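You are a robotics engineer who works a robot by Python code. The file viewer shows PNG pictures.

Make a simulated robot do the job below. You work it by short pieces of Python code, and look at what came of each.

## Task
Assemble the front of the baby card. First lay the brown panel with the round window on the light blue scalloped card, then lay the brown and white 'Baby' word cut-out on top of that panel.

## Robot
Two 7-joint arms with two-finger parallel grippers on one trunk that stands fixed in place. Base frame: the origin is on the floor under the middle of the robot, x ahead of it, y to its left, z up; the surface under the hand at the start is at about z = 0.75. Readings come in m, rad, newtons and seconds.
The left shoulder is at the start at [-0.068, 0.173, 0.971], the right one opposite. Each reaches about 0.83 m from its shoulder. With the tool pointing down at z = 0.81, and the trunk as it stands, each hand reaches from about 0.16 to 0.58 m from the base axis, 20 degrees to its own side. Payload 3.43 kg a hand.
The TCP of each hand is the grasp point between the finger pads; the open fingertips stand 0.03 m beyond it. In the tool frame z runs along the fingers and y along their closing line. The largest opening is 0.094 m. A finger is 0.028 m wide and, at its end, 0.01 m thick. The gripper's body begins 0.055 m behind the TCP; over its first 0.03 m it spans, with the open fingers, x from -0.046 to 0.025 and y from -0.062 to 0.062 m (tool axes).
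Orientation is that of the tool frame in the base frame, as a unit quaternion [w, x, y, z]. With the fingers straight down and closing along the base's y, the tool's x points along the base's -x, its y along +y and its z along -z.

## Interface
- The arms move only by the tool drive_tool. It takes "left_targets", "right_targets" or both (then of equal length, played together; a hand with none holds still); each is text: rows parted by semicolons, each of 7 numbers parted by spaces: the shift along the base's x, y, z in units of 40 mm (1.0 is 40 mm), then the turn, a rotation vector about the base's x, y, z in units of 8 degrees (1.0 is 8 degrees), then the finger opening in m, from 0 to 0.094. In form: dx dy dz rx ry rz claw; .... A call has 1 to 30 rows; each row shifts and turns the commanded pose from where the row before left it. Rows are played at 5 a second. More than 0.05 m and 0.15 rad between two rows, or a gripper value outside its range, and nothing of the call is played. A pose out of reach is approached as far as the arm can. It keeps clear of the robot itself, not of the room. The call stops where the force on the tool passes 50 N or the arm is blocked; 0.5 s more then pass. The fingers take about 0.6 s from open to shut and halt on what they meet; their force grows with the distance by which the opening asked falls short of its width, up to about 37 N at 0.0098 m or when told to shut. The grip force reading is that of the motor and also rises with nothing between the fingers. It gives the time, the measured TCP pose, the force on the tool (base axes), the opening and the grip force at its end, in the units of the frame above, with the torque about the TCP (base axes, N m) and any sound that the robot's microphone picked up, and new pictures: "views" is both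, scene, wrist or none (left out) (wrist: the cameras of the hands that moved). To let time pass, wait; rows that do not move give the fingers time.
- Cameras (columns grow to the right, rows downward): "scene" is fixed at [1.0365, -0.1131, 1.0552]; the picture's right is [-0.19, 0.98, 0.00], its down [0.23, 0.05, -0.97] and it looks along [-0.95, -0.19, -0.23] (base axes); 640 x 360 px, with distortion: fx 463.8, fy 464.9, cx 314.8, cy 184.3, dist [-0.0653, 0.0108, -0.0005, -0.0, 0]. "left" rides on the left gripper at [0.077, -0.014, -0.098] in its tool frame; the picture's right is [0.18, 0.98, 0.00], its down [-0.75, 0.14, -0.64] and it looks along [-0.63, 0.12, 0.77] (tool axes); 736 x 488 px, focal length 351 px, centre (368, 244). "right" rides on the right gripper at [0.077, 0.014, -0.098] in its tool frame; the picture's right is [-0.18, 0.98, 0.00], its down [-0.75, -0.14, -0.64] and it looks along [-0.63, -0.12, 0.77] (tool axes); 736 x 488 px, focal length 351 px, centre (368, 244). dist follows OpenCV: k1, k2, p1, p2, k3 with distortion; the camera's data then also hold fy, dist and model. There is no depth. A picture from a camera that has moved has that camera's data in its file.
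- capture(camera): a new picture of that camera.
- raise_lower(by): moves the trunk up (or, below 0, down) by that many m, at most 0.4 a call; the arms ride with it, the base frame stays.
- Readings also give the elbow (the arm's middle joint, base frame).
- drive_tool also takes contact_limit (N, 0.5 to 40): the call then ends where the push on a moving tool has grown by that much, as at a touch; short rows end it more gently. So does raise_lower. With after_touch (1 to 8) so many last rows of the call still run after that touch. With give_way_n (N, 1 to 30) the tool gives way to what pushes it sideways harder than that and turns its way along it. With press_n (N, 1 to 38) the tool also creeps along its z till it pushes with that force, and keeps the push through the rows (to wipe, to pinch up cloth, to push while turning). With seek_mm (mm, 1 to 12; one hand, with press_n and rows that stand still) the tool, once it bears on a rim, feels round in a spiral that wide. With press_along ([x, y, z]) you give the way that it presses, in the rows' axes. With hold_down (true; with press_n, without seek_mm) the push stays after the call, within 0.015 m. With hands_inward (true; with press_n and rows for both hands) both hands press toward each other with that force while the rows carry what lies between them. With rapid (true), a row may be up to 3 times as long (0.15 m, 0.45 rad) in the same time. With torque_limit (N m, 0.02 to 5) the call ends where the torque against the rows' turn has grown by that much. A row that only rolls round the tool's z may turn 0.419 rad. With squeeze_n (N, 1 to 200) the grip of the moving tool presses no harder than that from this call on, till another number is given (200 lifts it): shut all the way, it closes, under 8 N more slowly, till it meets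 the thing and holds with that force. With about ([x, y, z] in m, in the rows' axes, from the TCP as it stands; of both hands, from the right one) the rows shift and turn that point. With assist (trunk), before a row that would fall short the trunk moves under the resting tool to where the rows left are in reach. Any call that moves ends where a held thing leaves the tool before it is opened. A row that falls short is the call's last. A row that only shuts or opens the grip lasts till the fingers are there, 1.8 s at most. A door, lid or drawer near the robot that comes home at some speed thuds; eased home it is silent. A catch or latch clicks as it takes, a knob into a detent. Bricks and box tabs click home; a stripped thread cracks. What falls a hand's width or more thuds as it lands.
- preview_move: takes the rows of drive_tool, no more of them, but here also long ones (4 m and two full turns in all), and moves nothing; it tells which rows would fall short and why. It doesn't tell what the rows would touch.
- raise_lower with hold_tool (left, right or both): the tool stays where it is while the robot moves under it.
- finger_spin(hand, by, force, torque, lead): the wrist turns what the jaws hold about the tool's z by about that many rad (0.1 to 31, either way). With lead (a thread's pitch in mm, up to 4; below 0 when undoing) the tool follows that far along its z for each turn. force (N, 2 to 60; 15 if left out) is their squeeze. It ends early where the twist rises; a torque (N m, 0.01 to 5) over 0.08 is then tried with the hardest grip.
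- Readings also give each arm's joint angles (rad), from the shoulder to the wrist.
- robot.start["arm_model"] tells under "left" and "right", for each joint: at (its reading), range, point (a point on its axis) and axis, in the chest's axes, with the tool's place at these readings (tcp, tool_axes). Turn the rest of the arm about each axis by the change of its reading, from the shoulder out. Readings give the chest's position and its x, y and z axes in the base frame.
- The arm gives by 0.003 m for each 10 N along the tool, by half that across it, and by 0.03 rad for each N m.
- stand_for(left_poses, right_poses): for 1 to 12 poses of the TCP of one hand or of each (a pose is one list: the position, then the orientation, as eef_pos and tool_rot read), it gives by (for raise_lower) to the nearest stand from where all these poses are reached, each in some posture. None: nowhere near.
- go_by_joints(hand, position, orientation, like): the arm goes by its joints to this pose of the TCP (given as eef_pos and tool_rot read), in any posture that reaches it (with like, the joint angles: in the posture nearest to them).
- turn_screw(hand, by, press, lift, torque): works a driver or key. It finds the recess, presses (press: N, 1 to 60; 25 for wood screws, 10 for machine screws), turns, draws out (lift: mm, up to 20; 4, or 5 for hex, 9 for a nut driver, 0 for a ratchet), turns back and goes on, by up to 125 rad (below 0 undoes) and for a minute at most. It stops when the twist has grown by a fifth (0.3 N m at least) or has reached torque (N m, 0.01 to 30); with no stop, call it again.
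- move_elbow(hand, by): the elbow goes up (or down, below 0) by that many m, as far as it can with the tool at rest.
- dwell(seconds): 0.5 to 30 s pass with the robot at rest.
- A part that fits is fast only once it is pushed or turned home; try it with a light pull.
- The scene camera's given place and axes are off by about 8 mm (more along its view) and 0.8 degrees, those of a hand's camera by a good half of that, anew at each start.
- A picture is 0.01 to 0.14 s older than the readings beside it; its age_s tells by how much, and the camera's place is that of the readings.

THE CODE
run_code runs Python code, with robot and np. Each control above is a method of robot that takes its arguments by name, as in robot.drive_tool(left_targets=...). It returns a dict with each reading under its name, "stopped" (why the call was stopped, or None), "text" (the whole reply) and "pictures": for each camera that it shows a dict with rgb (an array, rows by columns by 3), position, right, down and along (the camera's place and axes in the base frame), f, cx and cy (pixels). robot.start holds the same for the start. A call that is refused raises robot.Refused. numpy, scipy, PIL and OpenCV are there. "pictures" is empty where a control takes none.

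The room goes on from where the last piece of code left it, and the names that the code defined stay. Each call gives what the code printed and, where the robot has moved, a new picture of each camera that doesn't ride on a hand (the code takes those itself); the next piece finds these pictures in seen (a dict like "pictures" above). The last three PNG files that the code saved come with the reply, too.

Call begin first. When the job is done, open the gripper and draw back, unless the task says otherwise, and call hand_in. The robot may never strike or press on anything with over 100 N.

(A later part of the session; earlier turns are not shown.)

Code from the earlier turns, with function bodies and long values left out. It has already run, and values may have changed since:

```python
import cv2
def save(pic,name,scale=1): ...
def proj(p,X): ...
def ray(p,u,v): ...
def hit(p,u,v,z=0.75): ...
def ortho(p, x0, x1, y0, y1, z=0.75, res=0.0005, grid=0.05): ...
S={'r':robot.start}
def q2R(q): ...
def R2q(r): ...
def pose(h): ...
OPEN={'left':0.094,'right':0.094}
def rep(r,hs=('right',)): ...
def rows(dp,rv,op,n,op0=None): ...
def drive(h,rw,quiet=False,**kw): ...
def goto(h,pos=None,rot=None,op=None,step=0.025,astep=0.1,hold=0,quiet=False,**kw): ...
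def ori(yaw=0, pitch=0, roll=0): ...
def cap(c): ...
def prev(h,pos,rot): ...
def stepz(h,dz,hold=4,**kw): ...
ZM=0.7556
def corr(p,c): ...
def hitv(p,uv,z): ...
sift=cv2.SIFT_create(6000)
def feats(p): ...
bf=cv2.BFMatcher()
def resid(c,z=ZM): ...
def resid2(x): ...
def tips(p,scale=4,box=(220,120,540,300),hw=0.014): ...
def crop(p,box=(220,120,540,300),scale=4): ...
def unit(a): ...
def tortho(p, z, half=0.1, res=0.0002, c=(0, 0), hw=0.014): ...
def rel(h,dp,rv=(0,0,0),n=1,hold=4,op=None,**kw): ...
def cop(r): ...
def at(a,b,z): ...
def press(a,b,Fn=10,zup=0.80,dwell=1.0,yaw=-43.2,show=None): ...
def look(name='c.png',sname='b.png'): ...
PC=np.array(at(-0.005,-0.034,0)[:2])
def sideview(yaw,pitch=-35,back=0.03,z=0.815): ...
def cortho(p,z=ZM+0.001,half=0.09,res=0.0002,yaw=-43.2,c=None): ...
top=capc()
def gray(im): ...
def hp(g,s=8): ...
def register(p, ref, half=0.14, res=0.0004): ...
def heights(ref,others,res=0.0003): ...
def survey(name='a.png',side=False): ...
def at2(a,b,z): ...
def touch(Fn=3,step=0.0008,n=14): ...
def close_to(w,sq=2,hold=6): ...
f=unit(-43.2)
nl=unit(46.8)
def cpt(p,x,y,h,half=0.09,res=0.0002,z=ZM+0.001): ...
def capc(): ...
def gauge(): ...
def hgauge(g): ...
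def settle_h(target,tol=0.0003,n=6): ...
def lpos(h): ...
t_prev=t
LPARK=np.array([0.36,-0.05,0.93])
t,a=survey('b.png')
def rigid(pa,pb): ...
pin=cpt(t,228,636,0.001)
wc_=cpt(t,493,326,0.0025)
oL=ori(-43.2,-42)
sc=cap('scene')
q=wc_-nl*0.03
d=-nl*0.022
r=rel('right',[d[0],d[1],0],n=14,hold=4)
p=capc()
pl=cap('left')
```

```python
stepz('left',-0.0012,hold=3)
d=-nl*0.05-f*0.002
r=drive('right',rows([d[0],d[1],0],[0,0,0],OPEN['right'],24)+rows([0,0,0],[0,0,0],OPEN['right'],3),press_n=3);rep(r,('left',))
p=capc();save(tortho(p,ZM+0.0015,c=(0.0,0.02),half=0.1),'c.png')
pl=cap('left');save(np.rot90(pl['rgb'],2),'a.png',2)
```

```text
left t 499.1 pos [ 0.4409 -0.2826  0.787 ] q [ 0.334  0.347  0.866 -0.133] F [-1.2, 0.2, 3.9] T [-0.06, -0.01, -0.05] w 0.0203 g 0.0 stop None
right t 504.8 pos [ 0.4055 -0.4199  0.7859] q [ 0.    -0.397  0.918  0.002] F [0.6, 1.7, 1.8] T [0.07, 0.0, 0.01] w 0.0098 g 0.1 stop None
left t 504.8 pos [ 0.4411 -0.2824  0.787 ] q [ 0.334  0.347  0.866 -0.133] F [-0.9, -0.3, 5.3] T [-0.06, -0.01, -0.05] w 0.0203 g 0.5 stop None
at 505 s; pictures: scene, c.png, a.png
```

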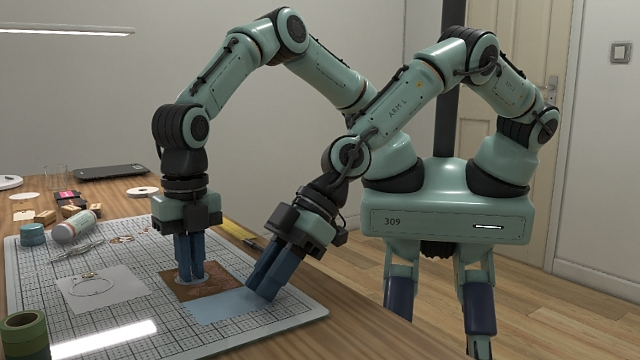

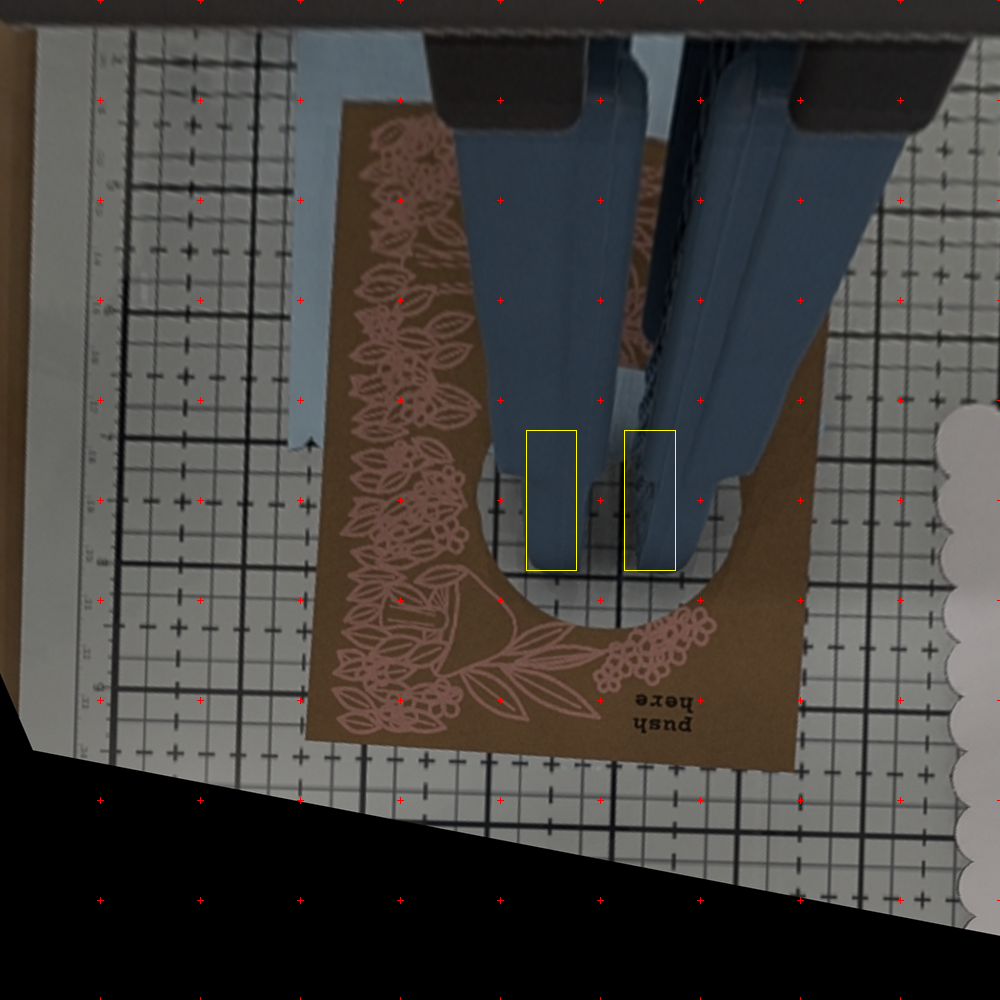

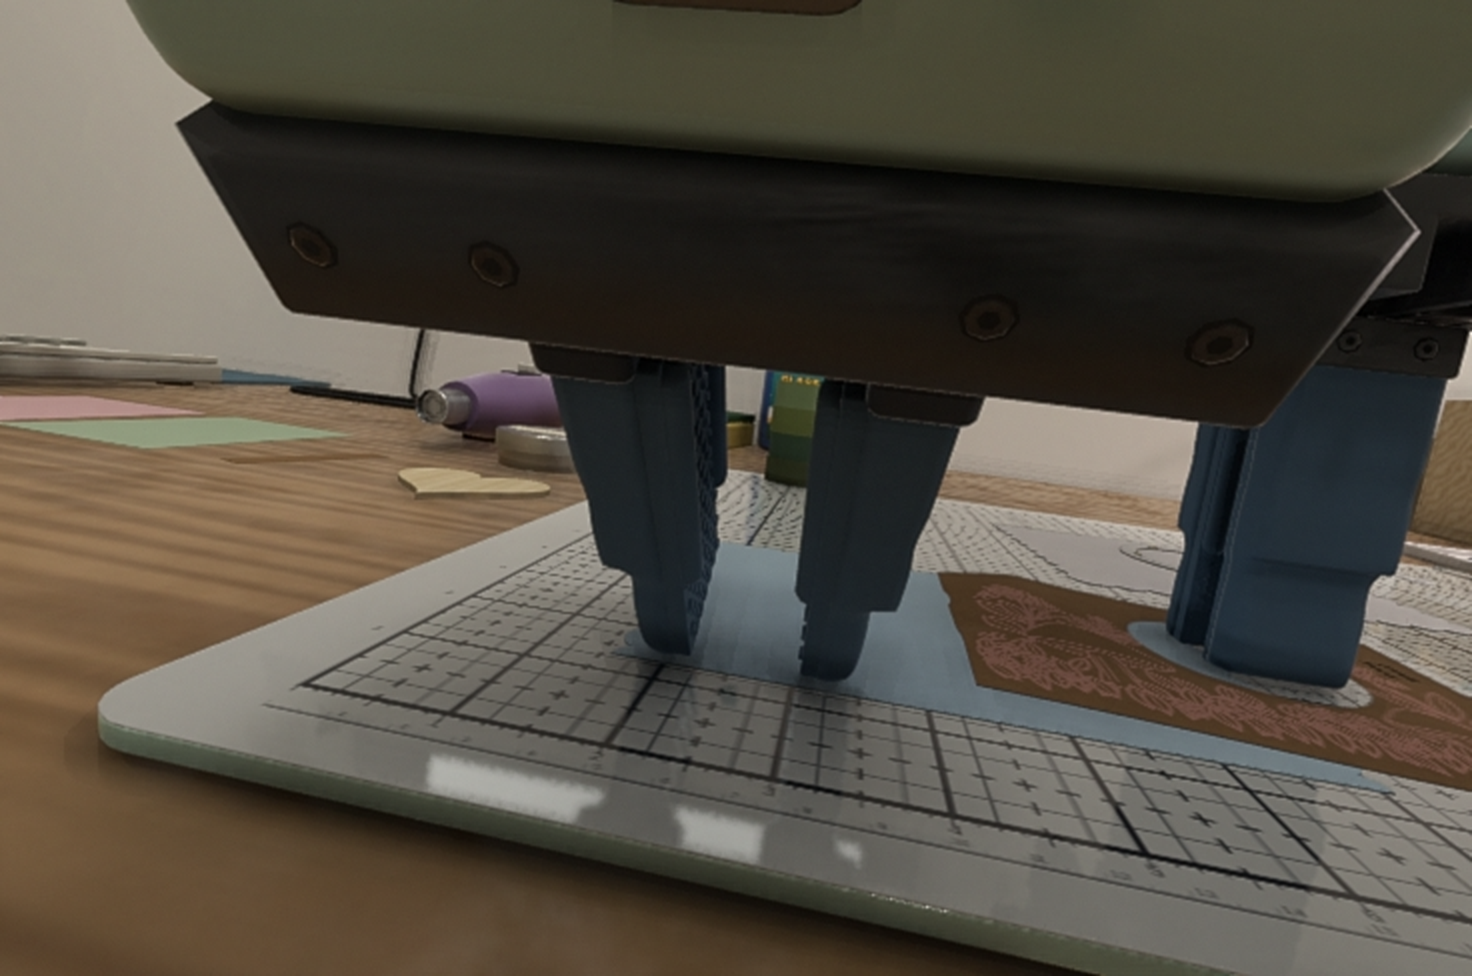

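```python
d=-nl*0.05-f*0.005
r=drive('right',rows([d[0],d[1],0],[0,0,0],OPEN['right'],24),press_n=3)
d=-nl*0.035-f*0.003
r=drive('right',rows([d[0],d[1],0],[0,0,0],OPEN['right'],18)+rows([0,0,0],[0,0,0],OPEN['right'],3),press_n=3);rep(r,('left',))
WC2=pose('right')[0][:2].copy()
rel('right',[0,0,0.006],n=4,hold=2,quiet=True)
rel('right',[0,0,0.04],n=4,hold=0,quiet=True)
rel('left',[0,0,0.008],n=5,hold=2,quiet=True)
goto('left',lpos(0.06),oL,step=0.01,quiet=True)
goto('left',LPARK,oL,quiet=True)
PC_card=PC.copy();top_card=top
PC=WC2+nl*0.008-f*0.008
def survey2(name='b.png',ref=None,yaw=-43.2):
    goto('right',[PC[0],PC[1],0.845],ori(yaw),step=0.015,op=0.094,quiet=True)
    q=PC-unit(yaw)*0.045
    goto('right',[q[0],q[1],0.825],ori(yaw,-35),step=0.015,hold=4,quiet=True);a=capc()
    q=PC+unit(yaw)*0.005
    goto('right',[q[0],q[1],0.855],ori(yaw,12),hold=4,quiet=True);t=capc()
    if ref is not None: t=register(t,ref)
    a=register(a,t)
    save(heights(t,[a]),name);save(np.hstack([cortho(t),cortho(a)]),'c.png')
    return t,a
t,a=survey2()
```

```text
right t 510.0 pos [ 0.3677 -0.453   0.7876] q [-0.001 -0.396  0.918  0.003] F [1.1, 0.9, 2.5] T [0.0, 0.03, 0.01] w 0.0098 g 0.0 stop None
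right t 514.4 pos [ 0.3392 -0.4779  0.7864] q [-0.001 -0.397  0.918  0.002] F [0.7, 0.6, 2.1] T [0.07, 0.04, -0.04] w 0.0098 g 0.0 stop None
left t 514.4 pos [ 0.4412 -0.2818  0.7871] q [ 0.335  0.347  0.866 -0.132] F [0.3, 0.1, 4.4] T [-0.02, -0.01, 0.0] w 0.0203 g 0.2 stop None
reg n 302 med 0.06 [ 0.  -0.4 -2.  -1.1  0.3 -1.7]
at 532 s; pictures: scene, b.png, c.png
```

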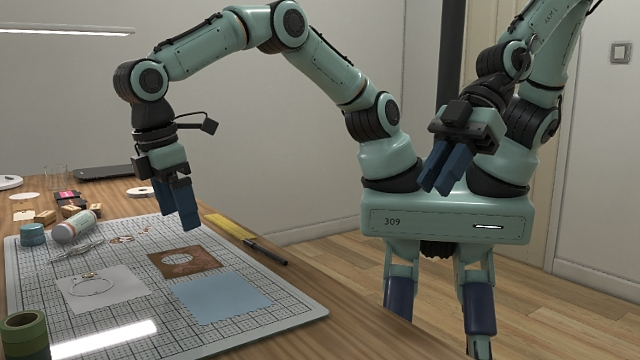

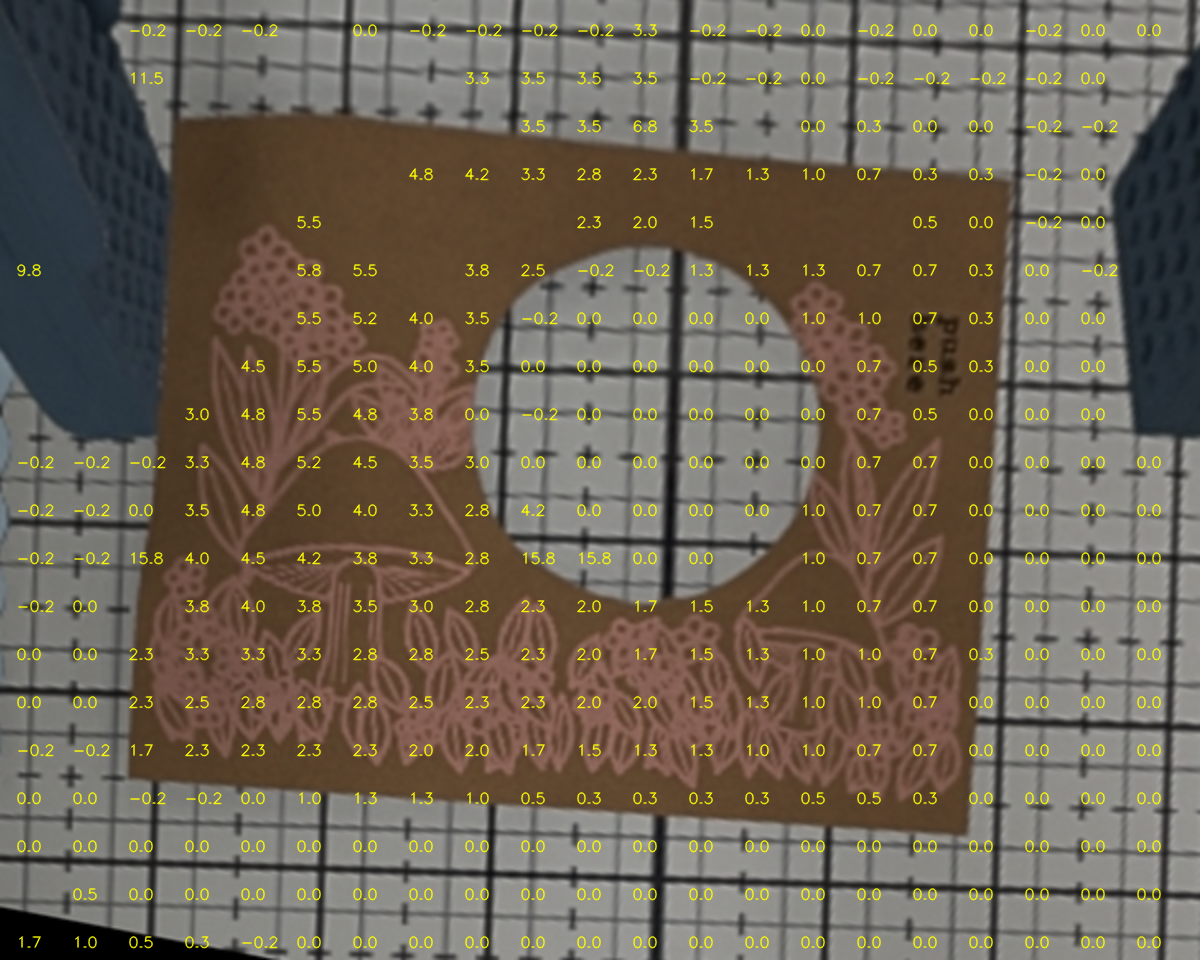

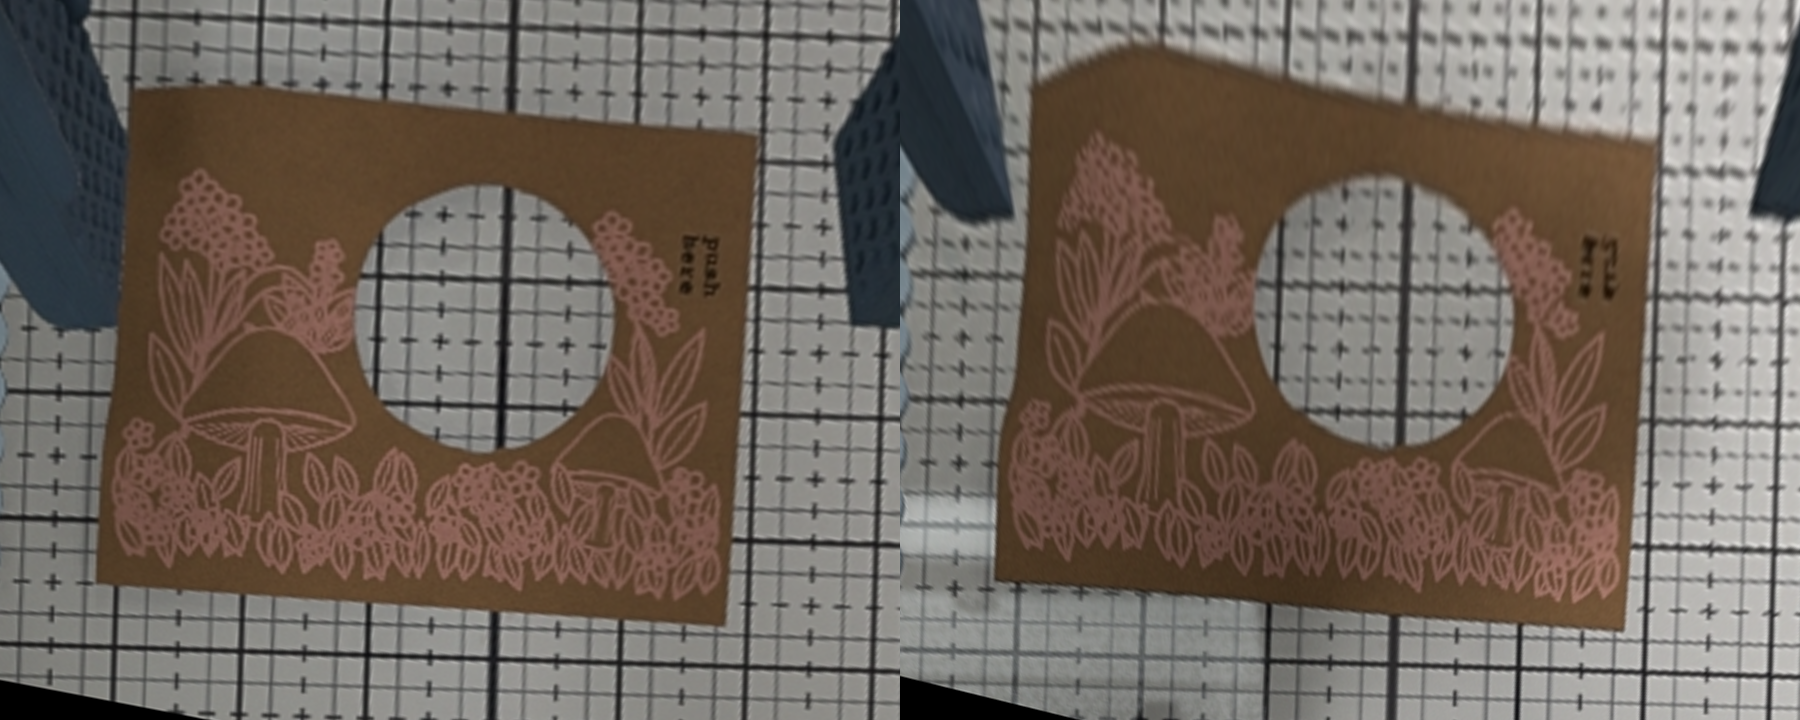

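```python
ref_mid=t
wb=cpt(t,476,452,0.0017);eb=cpt(t,465,608,0.0007)
yawG=42.8;fG=unit(yawG-90)
G=eb+fG*(0.045/2-0.003);print(G,wb,eb)
goto('right',[G[0],G[1],0.85],ori(0),op=0.045,quiet=True)
goto('right',[G[0],G[1],0.81],ori(yawG),hold=3,quiet=True)
r=goto('right',[G[0],G[1],0.792],ori(yawG),step=0.005,hold=4)
p=capc();save(tortho(p,ZM+0.001,c=(0.01,-0.02),half=0.1),'c.png')
```

```text
[ 0.31387375 -0.44915115] [ 0.32182363 -0.45766823] [ 0.30062464 -0.43484341]
right t 539.0 pos [ 0.312  -0.4528  0.7918] q [ 0.    -0.365  0.931 -0.001] F [0.3, -0.1, -0.5] T [-0.03, 0.0, 0.0] w 0.043 g 0.1 stop None
at 539 s; pictures: scene, c.png
```

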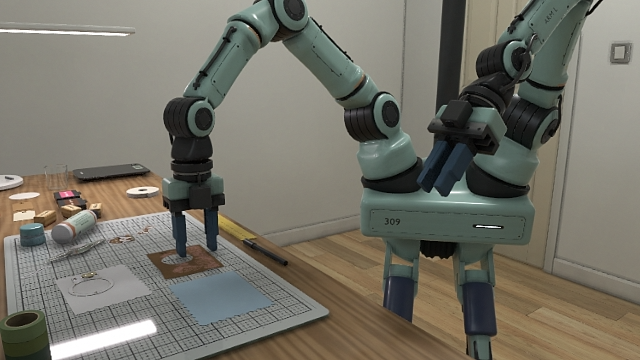

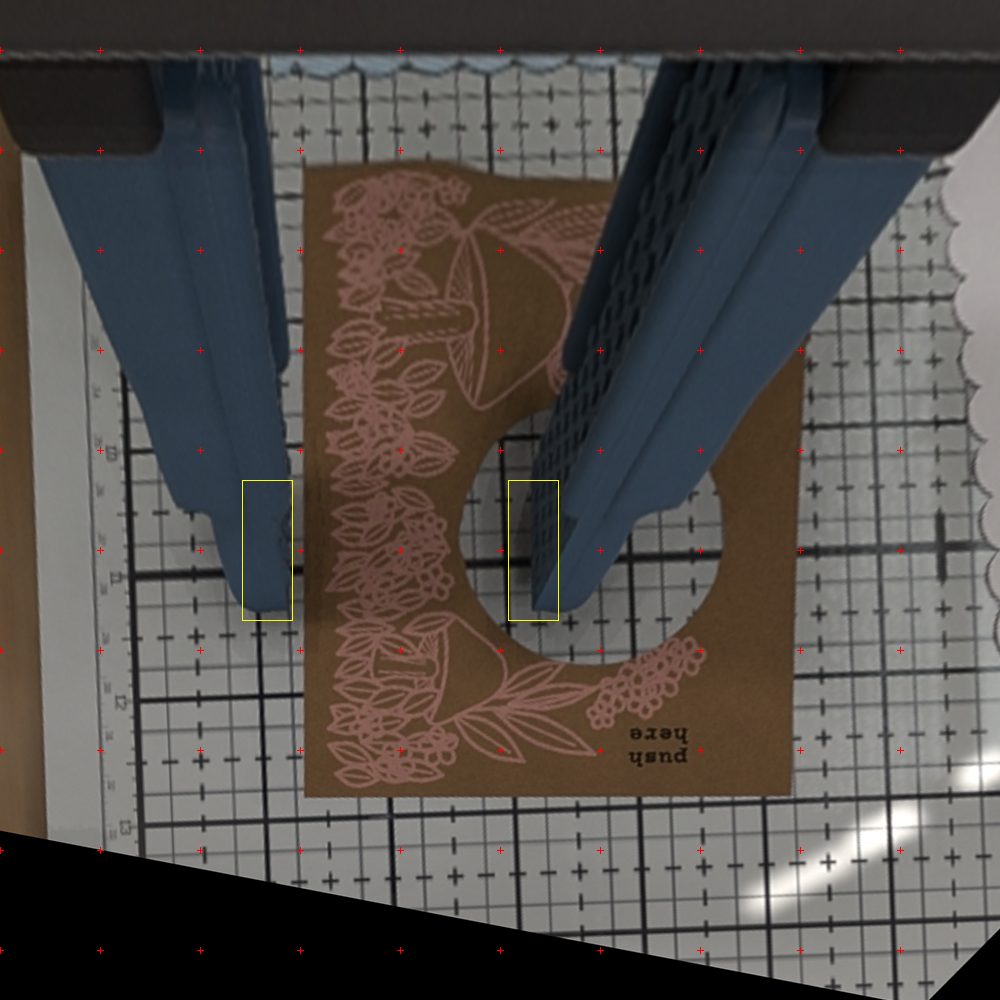

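```python
d=unit(yawG)*0.002+unit(yawG+90)*0.001
r=rel('right',[d[0],d[1],-0.004],n=3,hold=3)
for i in range(10):
    r=stepz('right',-0.0006,hold=8,quiet=True)
    if r['right_contact_force'][2]>1.6: break
rep(r);cop(r)
r=stepz('right',0.0012,hold=8)
p=capc();save(tortho(p,ZM+0.001,c=(0.01,-0.02),half=0.1),'a.png')
r=close_to(0.0405,sq=2)
p=capc();save(tortho(p,ZM+0.001,c=(0.01,-0.02),half=0.1),'c.png')
sc=cap('scene');save(crop(sc,(120,210,260,300),9),'b.png')
```

```text
right t 540.3 pos [ 0.3127 -0.4477  0.7878] q [-0.001 -0.365  0.931 -0.001] F [-0.1, 0.0, 0.8] T [-0.01, 0.03, 0.0] w 0.0441 g 0.1 stop None
right t 549.8 pos [ 0.3143 -0.448   0.7854] q [ 0.    -0.366  0.931 -0.001] F [-0.7, -0.1, 2.6] T [-0.03, 0.0, -0.02] w 0.0441 g 0.0 stop None
  Fz 2.6  cop fwd -0.0011 left -0.0130
right t 551.7 pos [ 0.3143 -0.448   0.7855] q [ 0.    -0.364  0.931  0.   ] F [0.6, -0.1, 0.8] T [0.0, -0.01, 0.0] w 0.0441 g 0.0 stop None
right t 553.4 pos [ 0.3142 -0.4479  0.7856] q [ 0.    -0.365  0.931  0.001] F [-0.4, -0.2, 0.9] T [0.04, 0.01, -0.01] w 0.0404 g 0.1 stop None
at 553 s; pictures: scene, a.png, c.png, b.png
```

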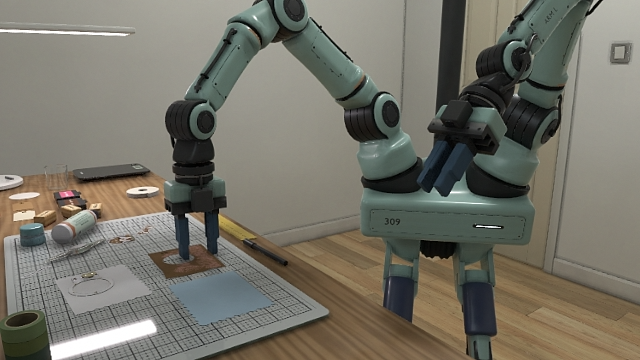

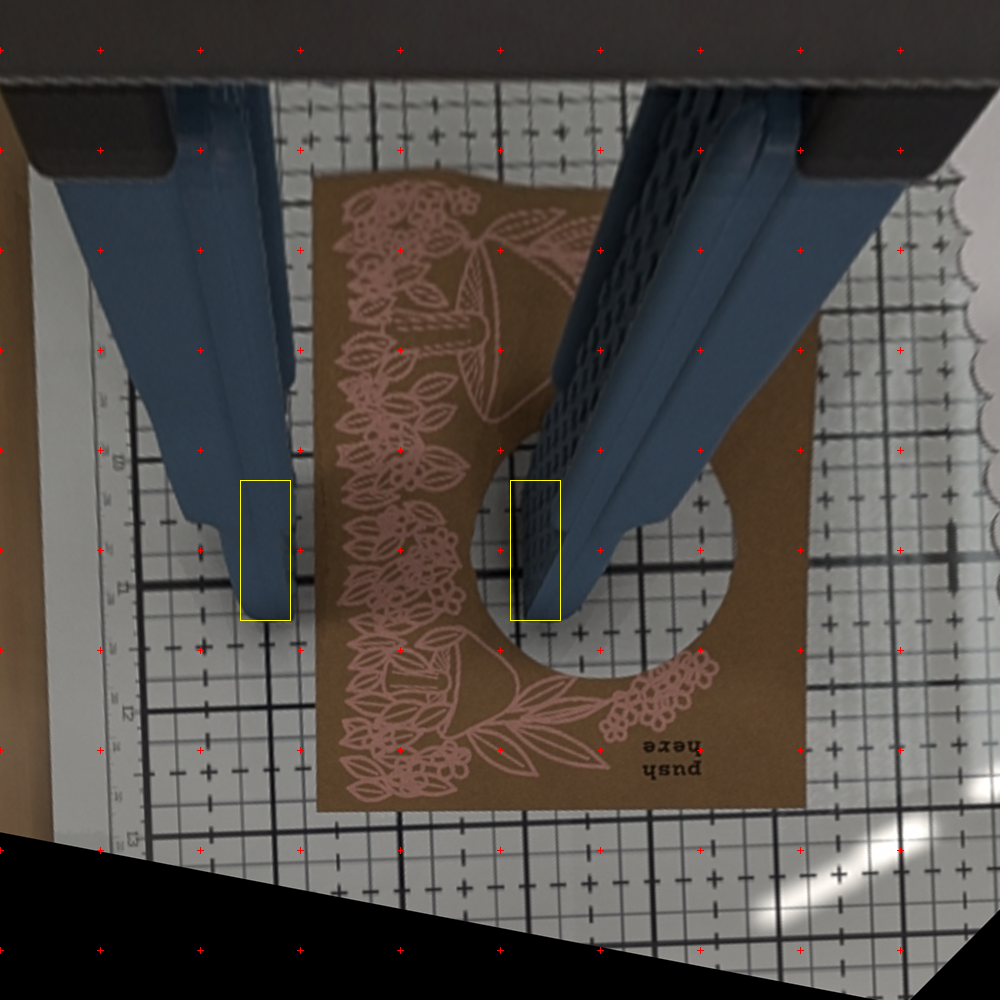

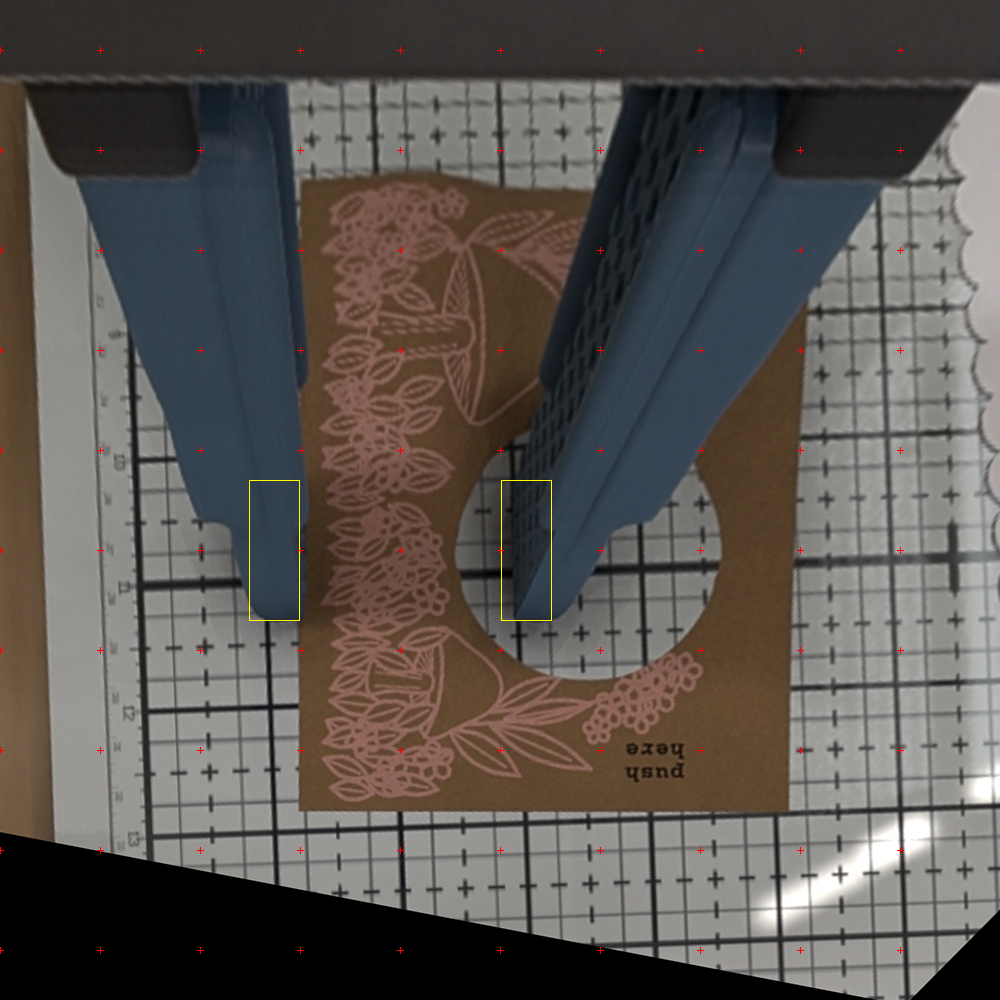

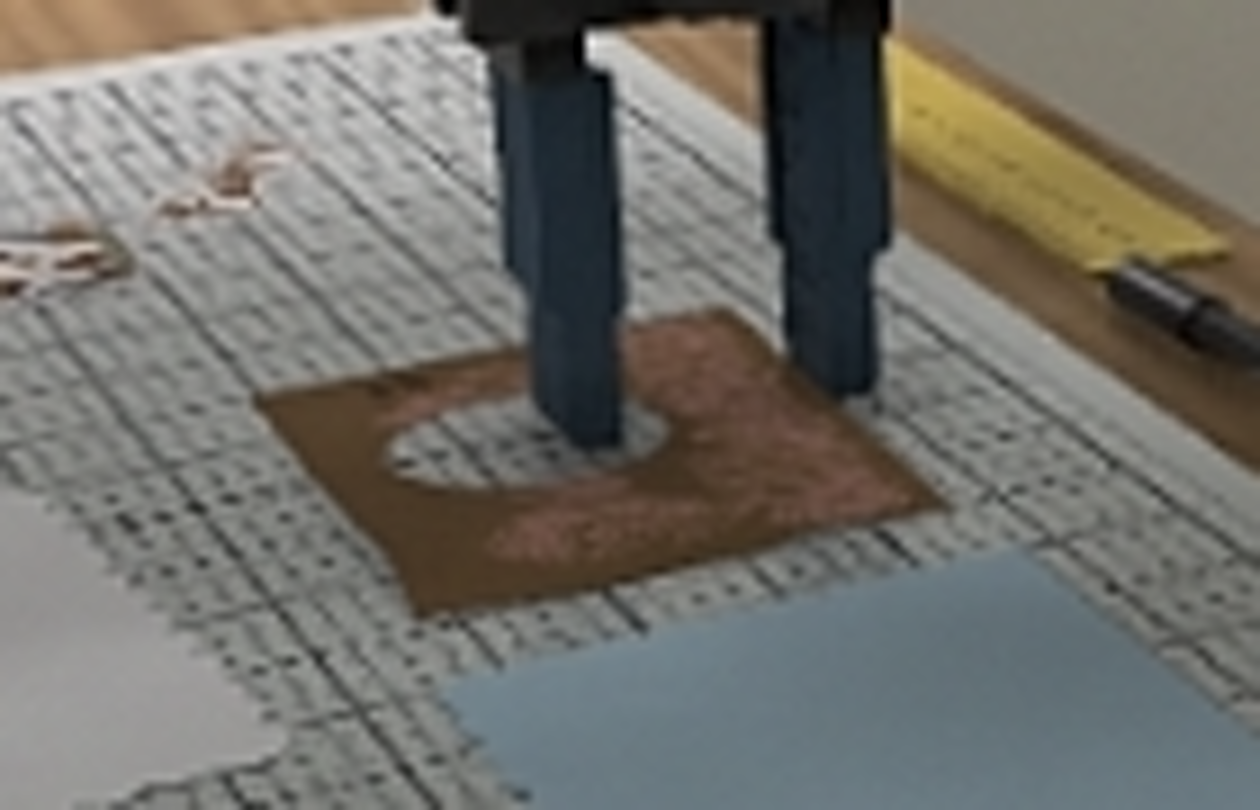

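```python
r=stepz('right',-0.0012,hold=8);cop(r)
r=close_to(0.0373,sq=2.5)
p=capc();save(tortho(p,ZM+0.001,c=(0.01,-0.02),half=0.1),'c.png')
sc=cap('scene');save(crop(sc,(120,210,260,300),9),'b.png')
```

```text
right t 555.3 pos [ 0.3142 -0.4478  0.7855] q [ 0.    -0.365  0.931  0.   ] F [-0.3, -0.4, 4.3] T [0.03, 0.06, 0.03] w 0.0404 g 0.0 stop None
  Fz 4.3  cop fwd -0.0021 left 0.0152
right t 556.9 pos [ 0.3141 -0.4477  0.7855] q [ 0.    -0.365  0.931  0.001] F [-0.5, 1.1, 4.2] T [0.06, 0.08, 0.01] w 0.0375 g 0.9 stop None
at 557 s; pictures: scene, c.png, b.png
```

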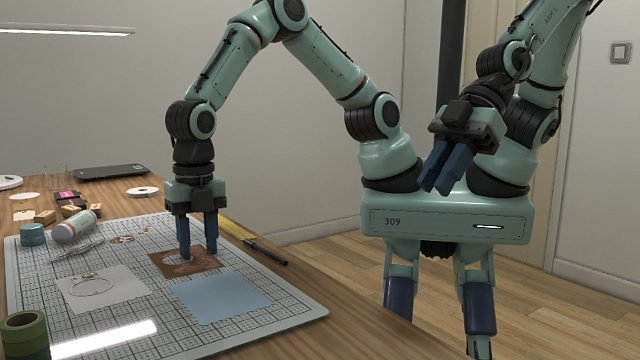

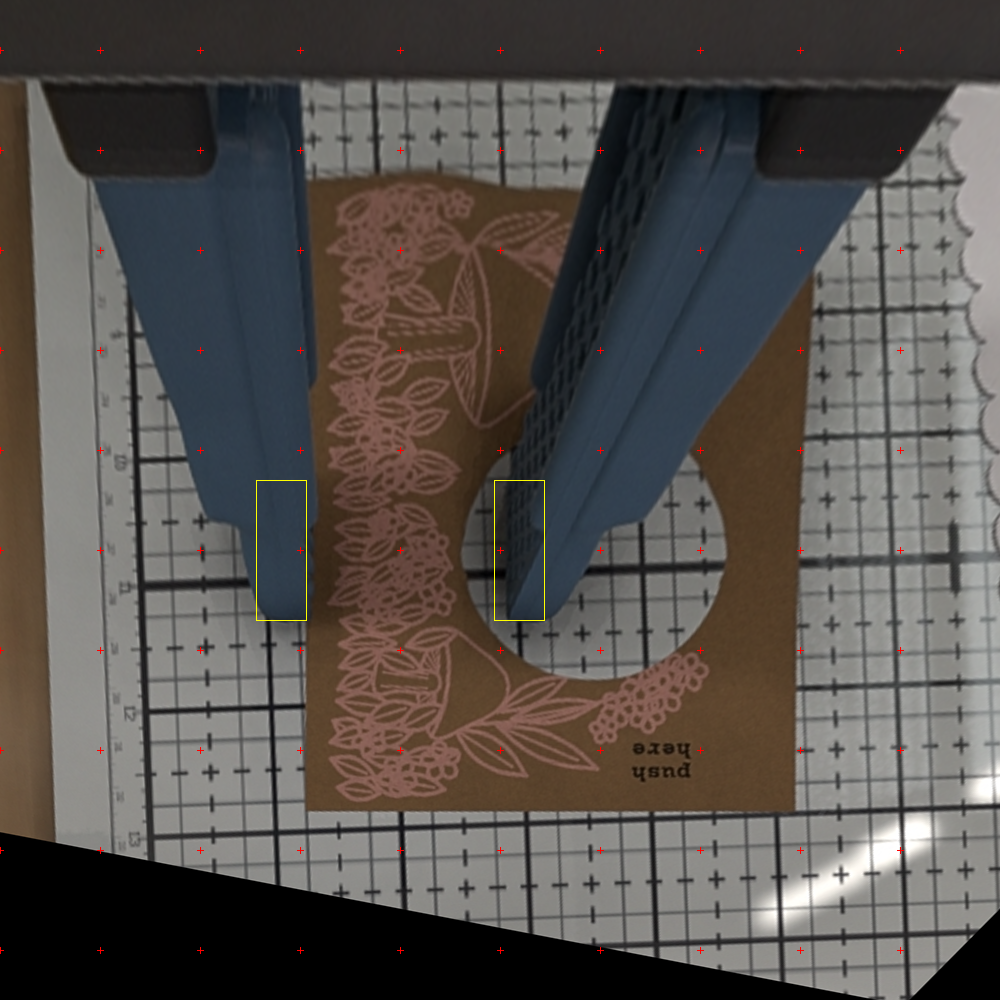

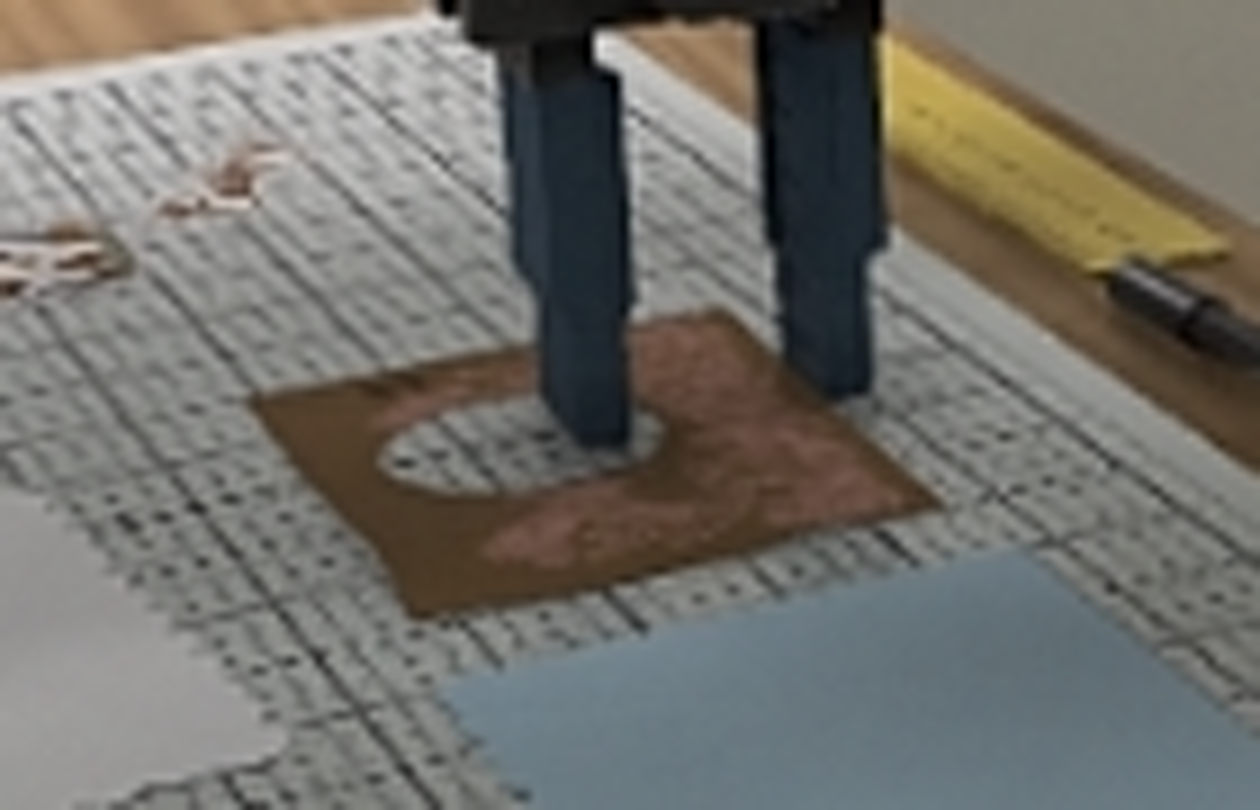

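```python
r=stepz('right',0.004,hold=2,quiet=True)
r=rel('right',[0,0,0.03],n=5,hold=0,op=0.06,quiet=True)
goto('right',[PC[0]+0.004,PC[1]-0.004,0.855],ori(-43.2,12),op=0.094,hold=4,quiet=True);t=register(capc(),ref_mid)
save(cortho(t),'a.png')
def panel_pose(p,h=0.0015,half=0.1,yaw=-43.2,c=None):
    # window centre and direction of the near edge from a top view
    c=PC if c is None else c
    I=cortho(p,ZM+h,half,0.0002,yaw,c).astype(int)
    m=((I[...,0]-I[...,2])>16).astype(np.uint8);m=cv2.morphologyEx(m,cv2.MORPH_OPEN,np.ones((5,5),np.uint8));m=cv2.morphologyEx(m,cv2.MORPH_CLOSE,np.ones((7,7),np.uint8))
    cs,hi=cv2.findContours(m,cv2.RETR_CCOMP,cv2.CHAIN_APPROX_NONE)
    o=max(range(len(cs)),key=lambda i:cv2.contourArea(cs[i]));hs=[i for i in range(len(cs)) if hi[0][i][3]==o]
    hl=cs[max(hs,key=lambda i:cv2.contourArea(cs[i]))];(ex,ey),_,_=cv2.fitEllipse(hl)
    pts=cs[o][:,0].astype(float);b=pts[(pts[:,1]>ey+200)&(np.abs(pts[:,0]-ex+10)<180)]
    sl=np.polyfit(b[:,0],b[:,1],1)[0]
    W=c+(half*0.8-ey*0.0002)*unit(yaw)+(half-ex*0.0002)*unit(yaw+90)
    return W,yaw-np.degrees(np.arctan(sl))
W,yp=panel_pose(t);print(W,yp)
G=W+unit(yp+90)*(0.0712+0.003-0.029)-unit(yp)*0.0
goto('right',[G[0],G[1],0.81],ori(yp),op=0.058,hold=3,quiet=True)
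r=goto('right',[G[0],G[1],0.793],ori(yp),step=0.005,hold=4)
p=capc();save(tortho(p,ZM+0.002,c=(0,-0.02),half=0.11),'c.png')
```

```text
reg n 335 med 0.02 [-0.8 -0.5 -1.1 -1.2 -1.7 -1. ]
[ 0.33968922 -0.4759158 ] -47.11602938828089
right t 566.9 pos [ 0.3723 -0.4454  0.7934] q [-0.001  0.401  0.916 -0.001] F [0.2, -0.5, 0.0] T [0.01, 0.01, -0.01] w 0.058 g 0.1 stop None
at 567 s; pictures: scene, a.png, c.png
```

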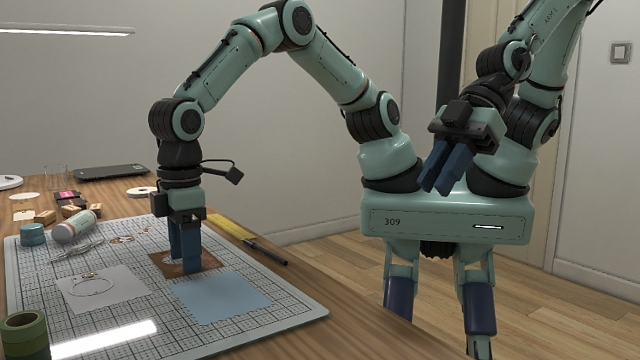

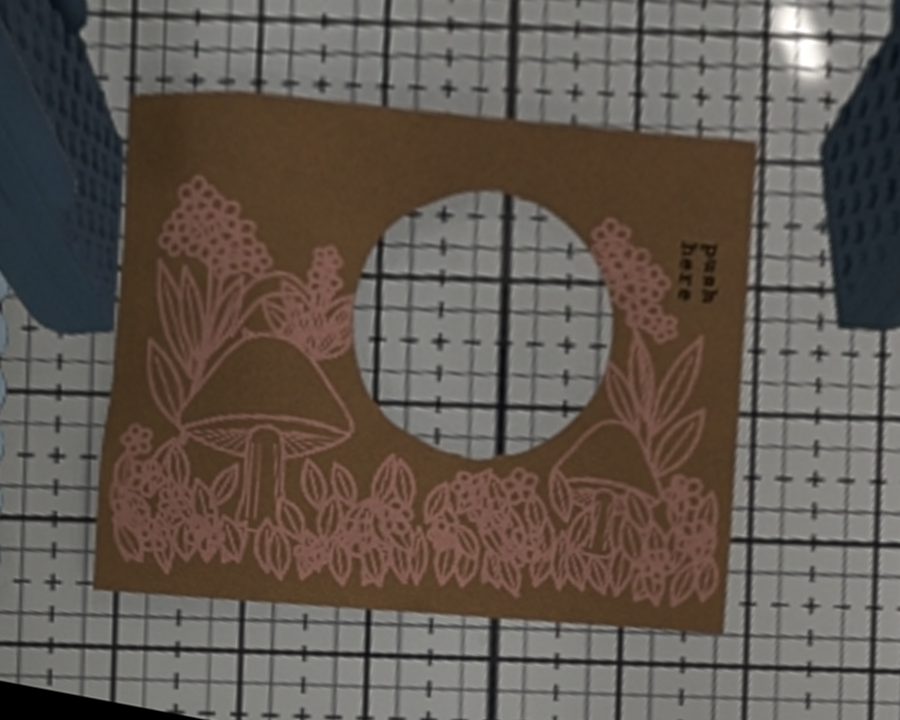

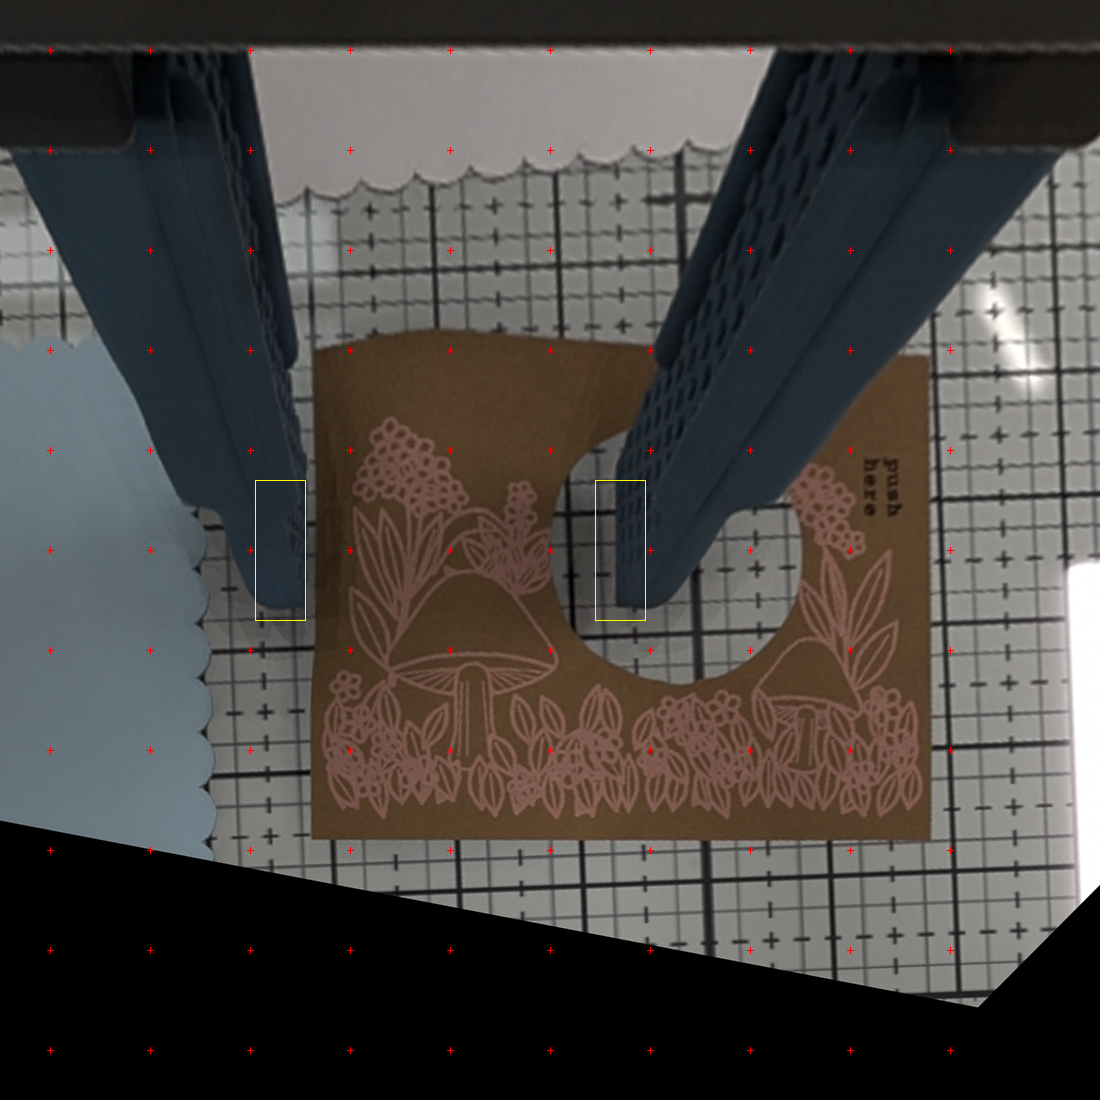

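```python
d=unit(yp+90)*0.0015
r=rel('right',[d[0],d[1],-0.005],n=4,hold=3)
for i in range(12):
    r=stepz('right',-0.0007,hold=6,quiet=True)
    if r['right_contact_force'][2]>4: break
rep(r);cop(r)
ims=[tortho(capc(),ZM+0.001,c=(0,-0.02),half=0.09,res=0.0003)]
for w in (0.0548,0.0516):
    r=close_to(w,sq=5);ims.append(tortho(capc(),ZM+0.001,c=(0,-0.02),half=0.09,res=0.0003))
save(np.hstack(ims),'c.png')
sc=cap('scene');save(crop(sc,(120,210,260,300),9),'b.png')
```

```text
right t 568.4 pos [ 0.374  -0.4423  0.7886] q [-0.001  0.401  0.916 -0.001] F [0.2, 0.2, -0.4] T [0.01, -0.01, 0.0] w 0.058 g 0.1 stop None
right t 577.4 pos [ 0.3728 -0.4429  0.7867] q [-0.001  0.4    0.917  0.001] F [-1.1, 1.7, 4.8] T [0.02, -0.04, 0.03] w 0.058 g 0.1 stop None
  Fz 4.8  cop fwd 0.0152 left 0.0067
right t 578.8 pos [ 0.373  -0.4431  0.7867] q [-0.001  0.4    0.917  0.001] F [-0.4, 1.3, 5.0] T [-0.01, -0.01, 0.01] w 0.055 g 0.2 stop None
right t 580.6 pos [ 0.3743 -0.4438  0.7855] q [-0.001  0.4    0.917  0.001] F [0.5, 0.5, 5.3] T [0.04, 0.06, 0.04] w 0.0507 g 2.9 stop None
at 581 s; pictures: scene, c.png, b.png
```

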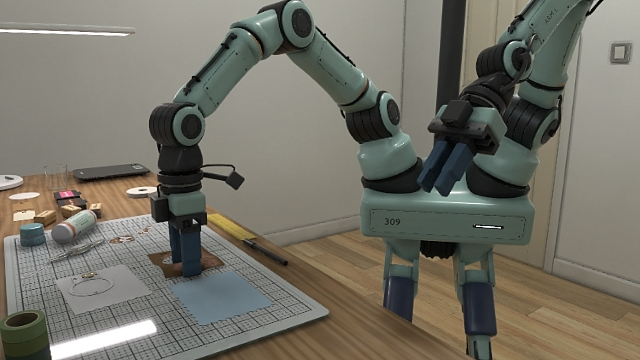

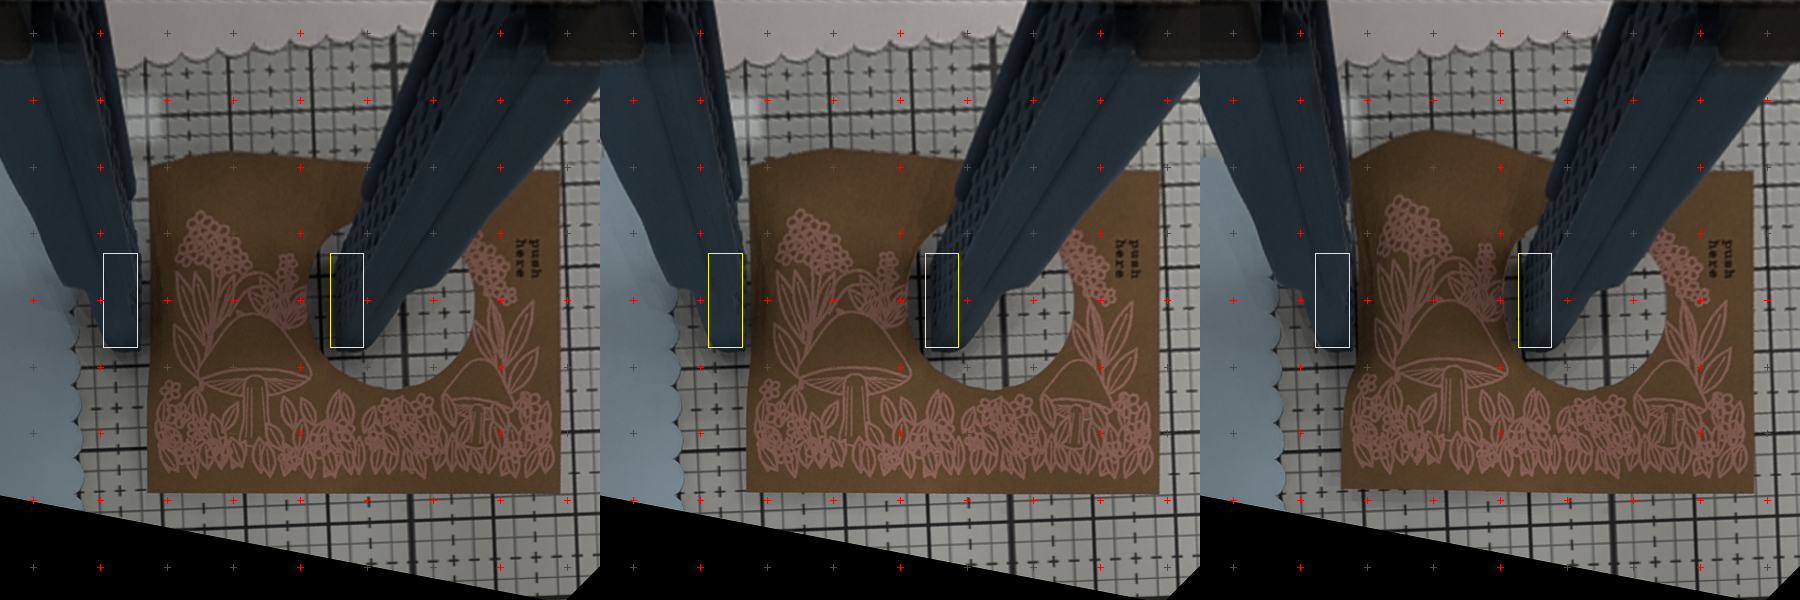

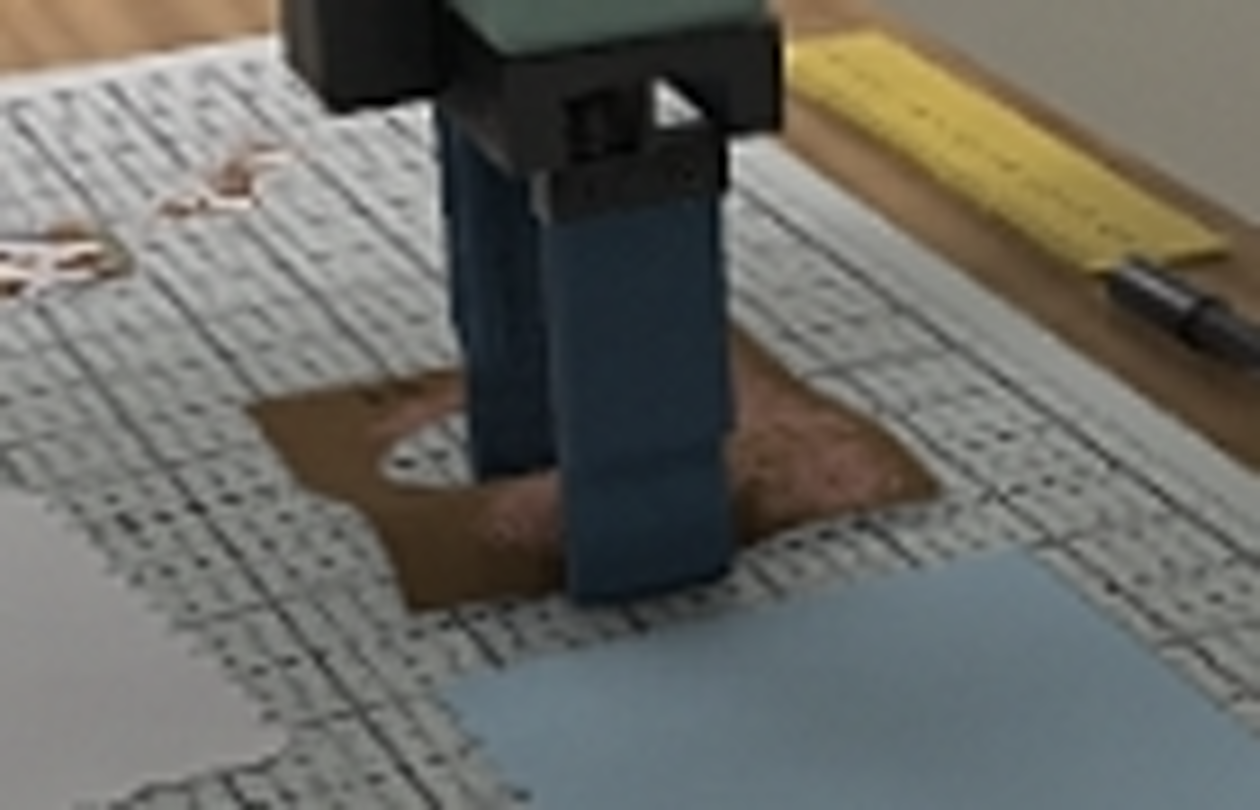

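```python
r=rel('right',[0,0,0.015],n=10,hold=0)
if not r['stopped']: r=rel('right',[0,0,0.035],n=14,hold=3)
p=capc();save(p,'a.png',2)
sc=cap('scene');save(crop(sc,(120,200,260,290),9),'b.png')
```

```text
right t 583.0 pos [ 0.3739 -0.4438  0.799 ] q [-0.002  0.4    0.917  0.001] F [0.0, -0.5, -0.6] T [0.02, 0.0, 0.01] w 0.0526 g 2.4 stop None
right t 586.4 pos [ 0.3742 -0.4421  0.8336] q [-0.002  0.4    0.917  0.   ] F [1.0, 0.2, -0.3] T [0.0, 0.0, -0.04] w 0.0526 g 2.4 stop None
at 586 s; pictures: scene, a.png, b.png
```

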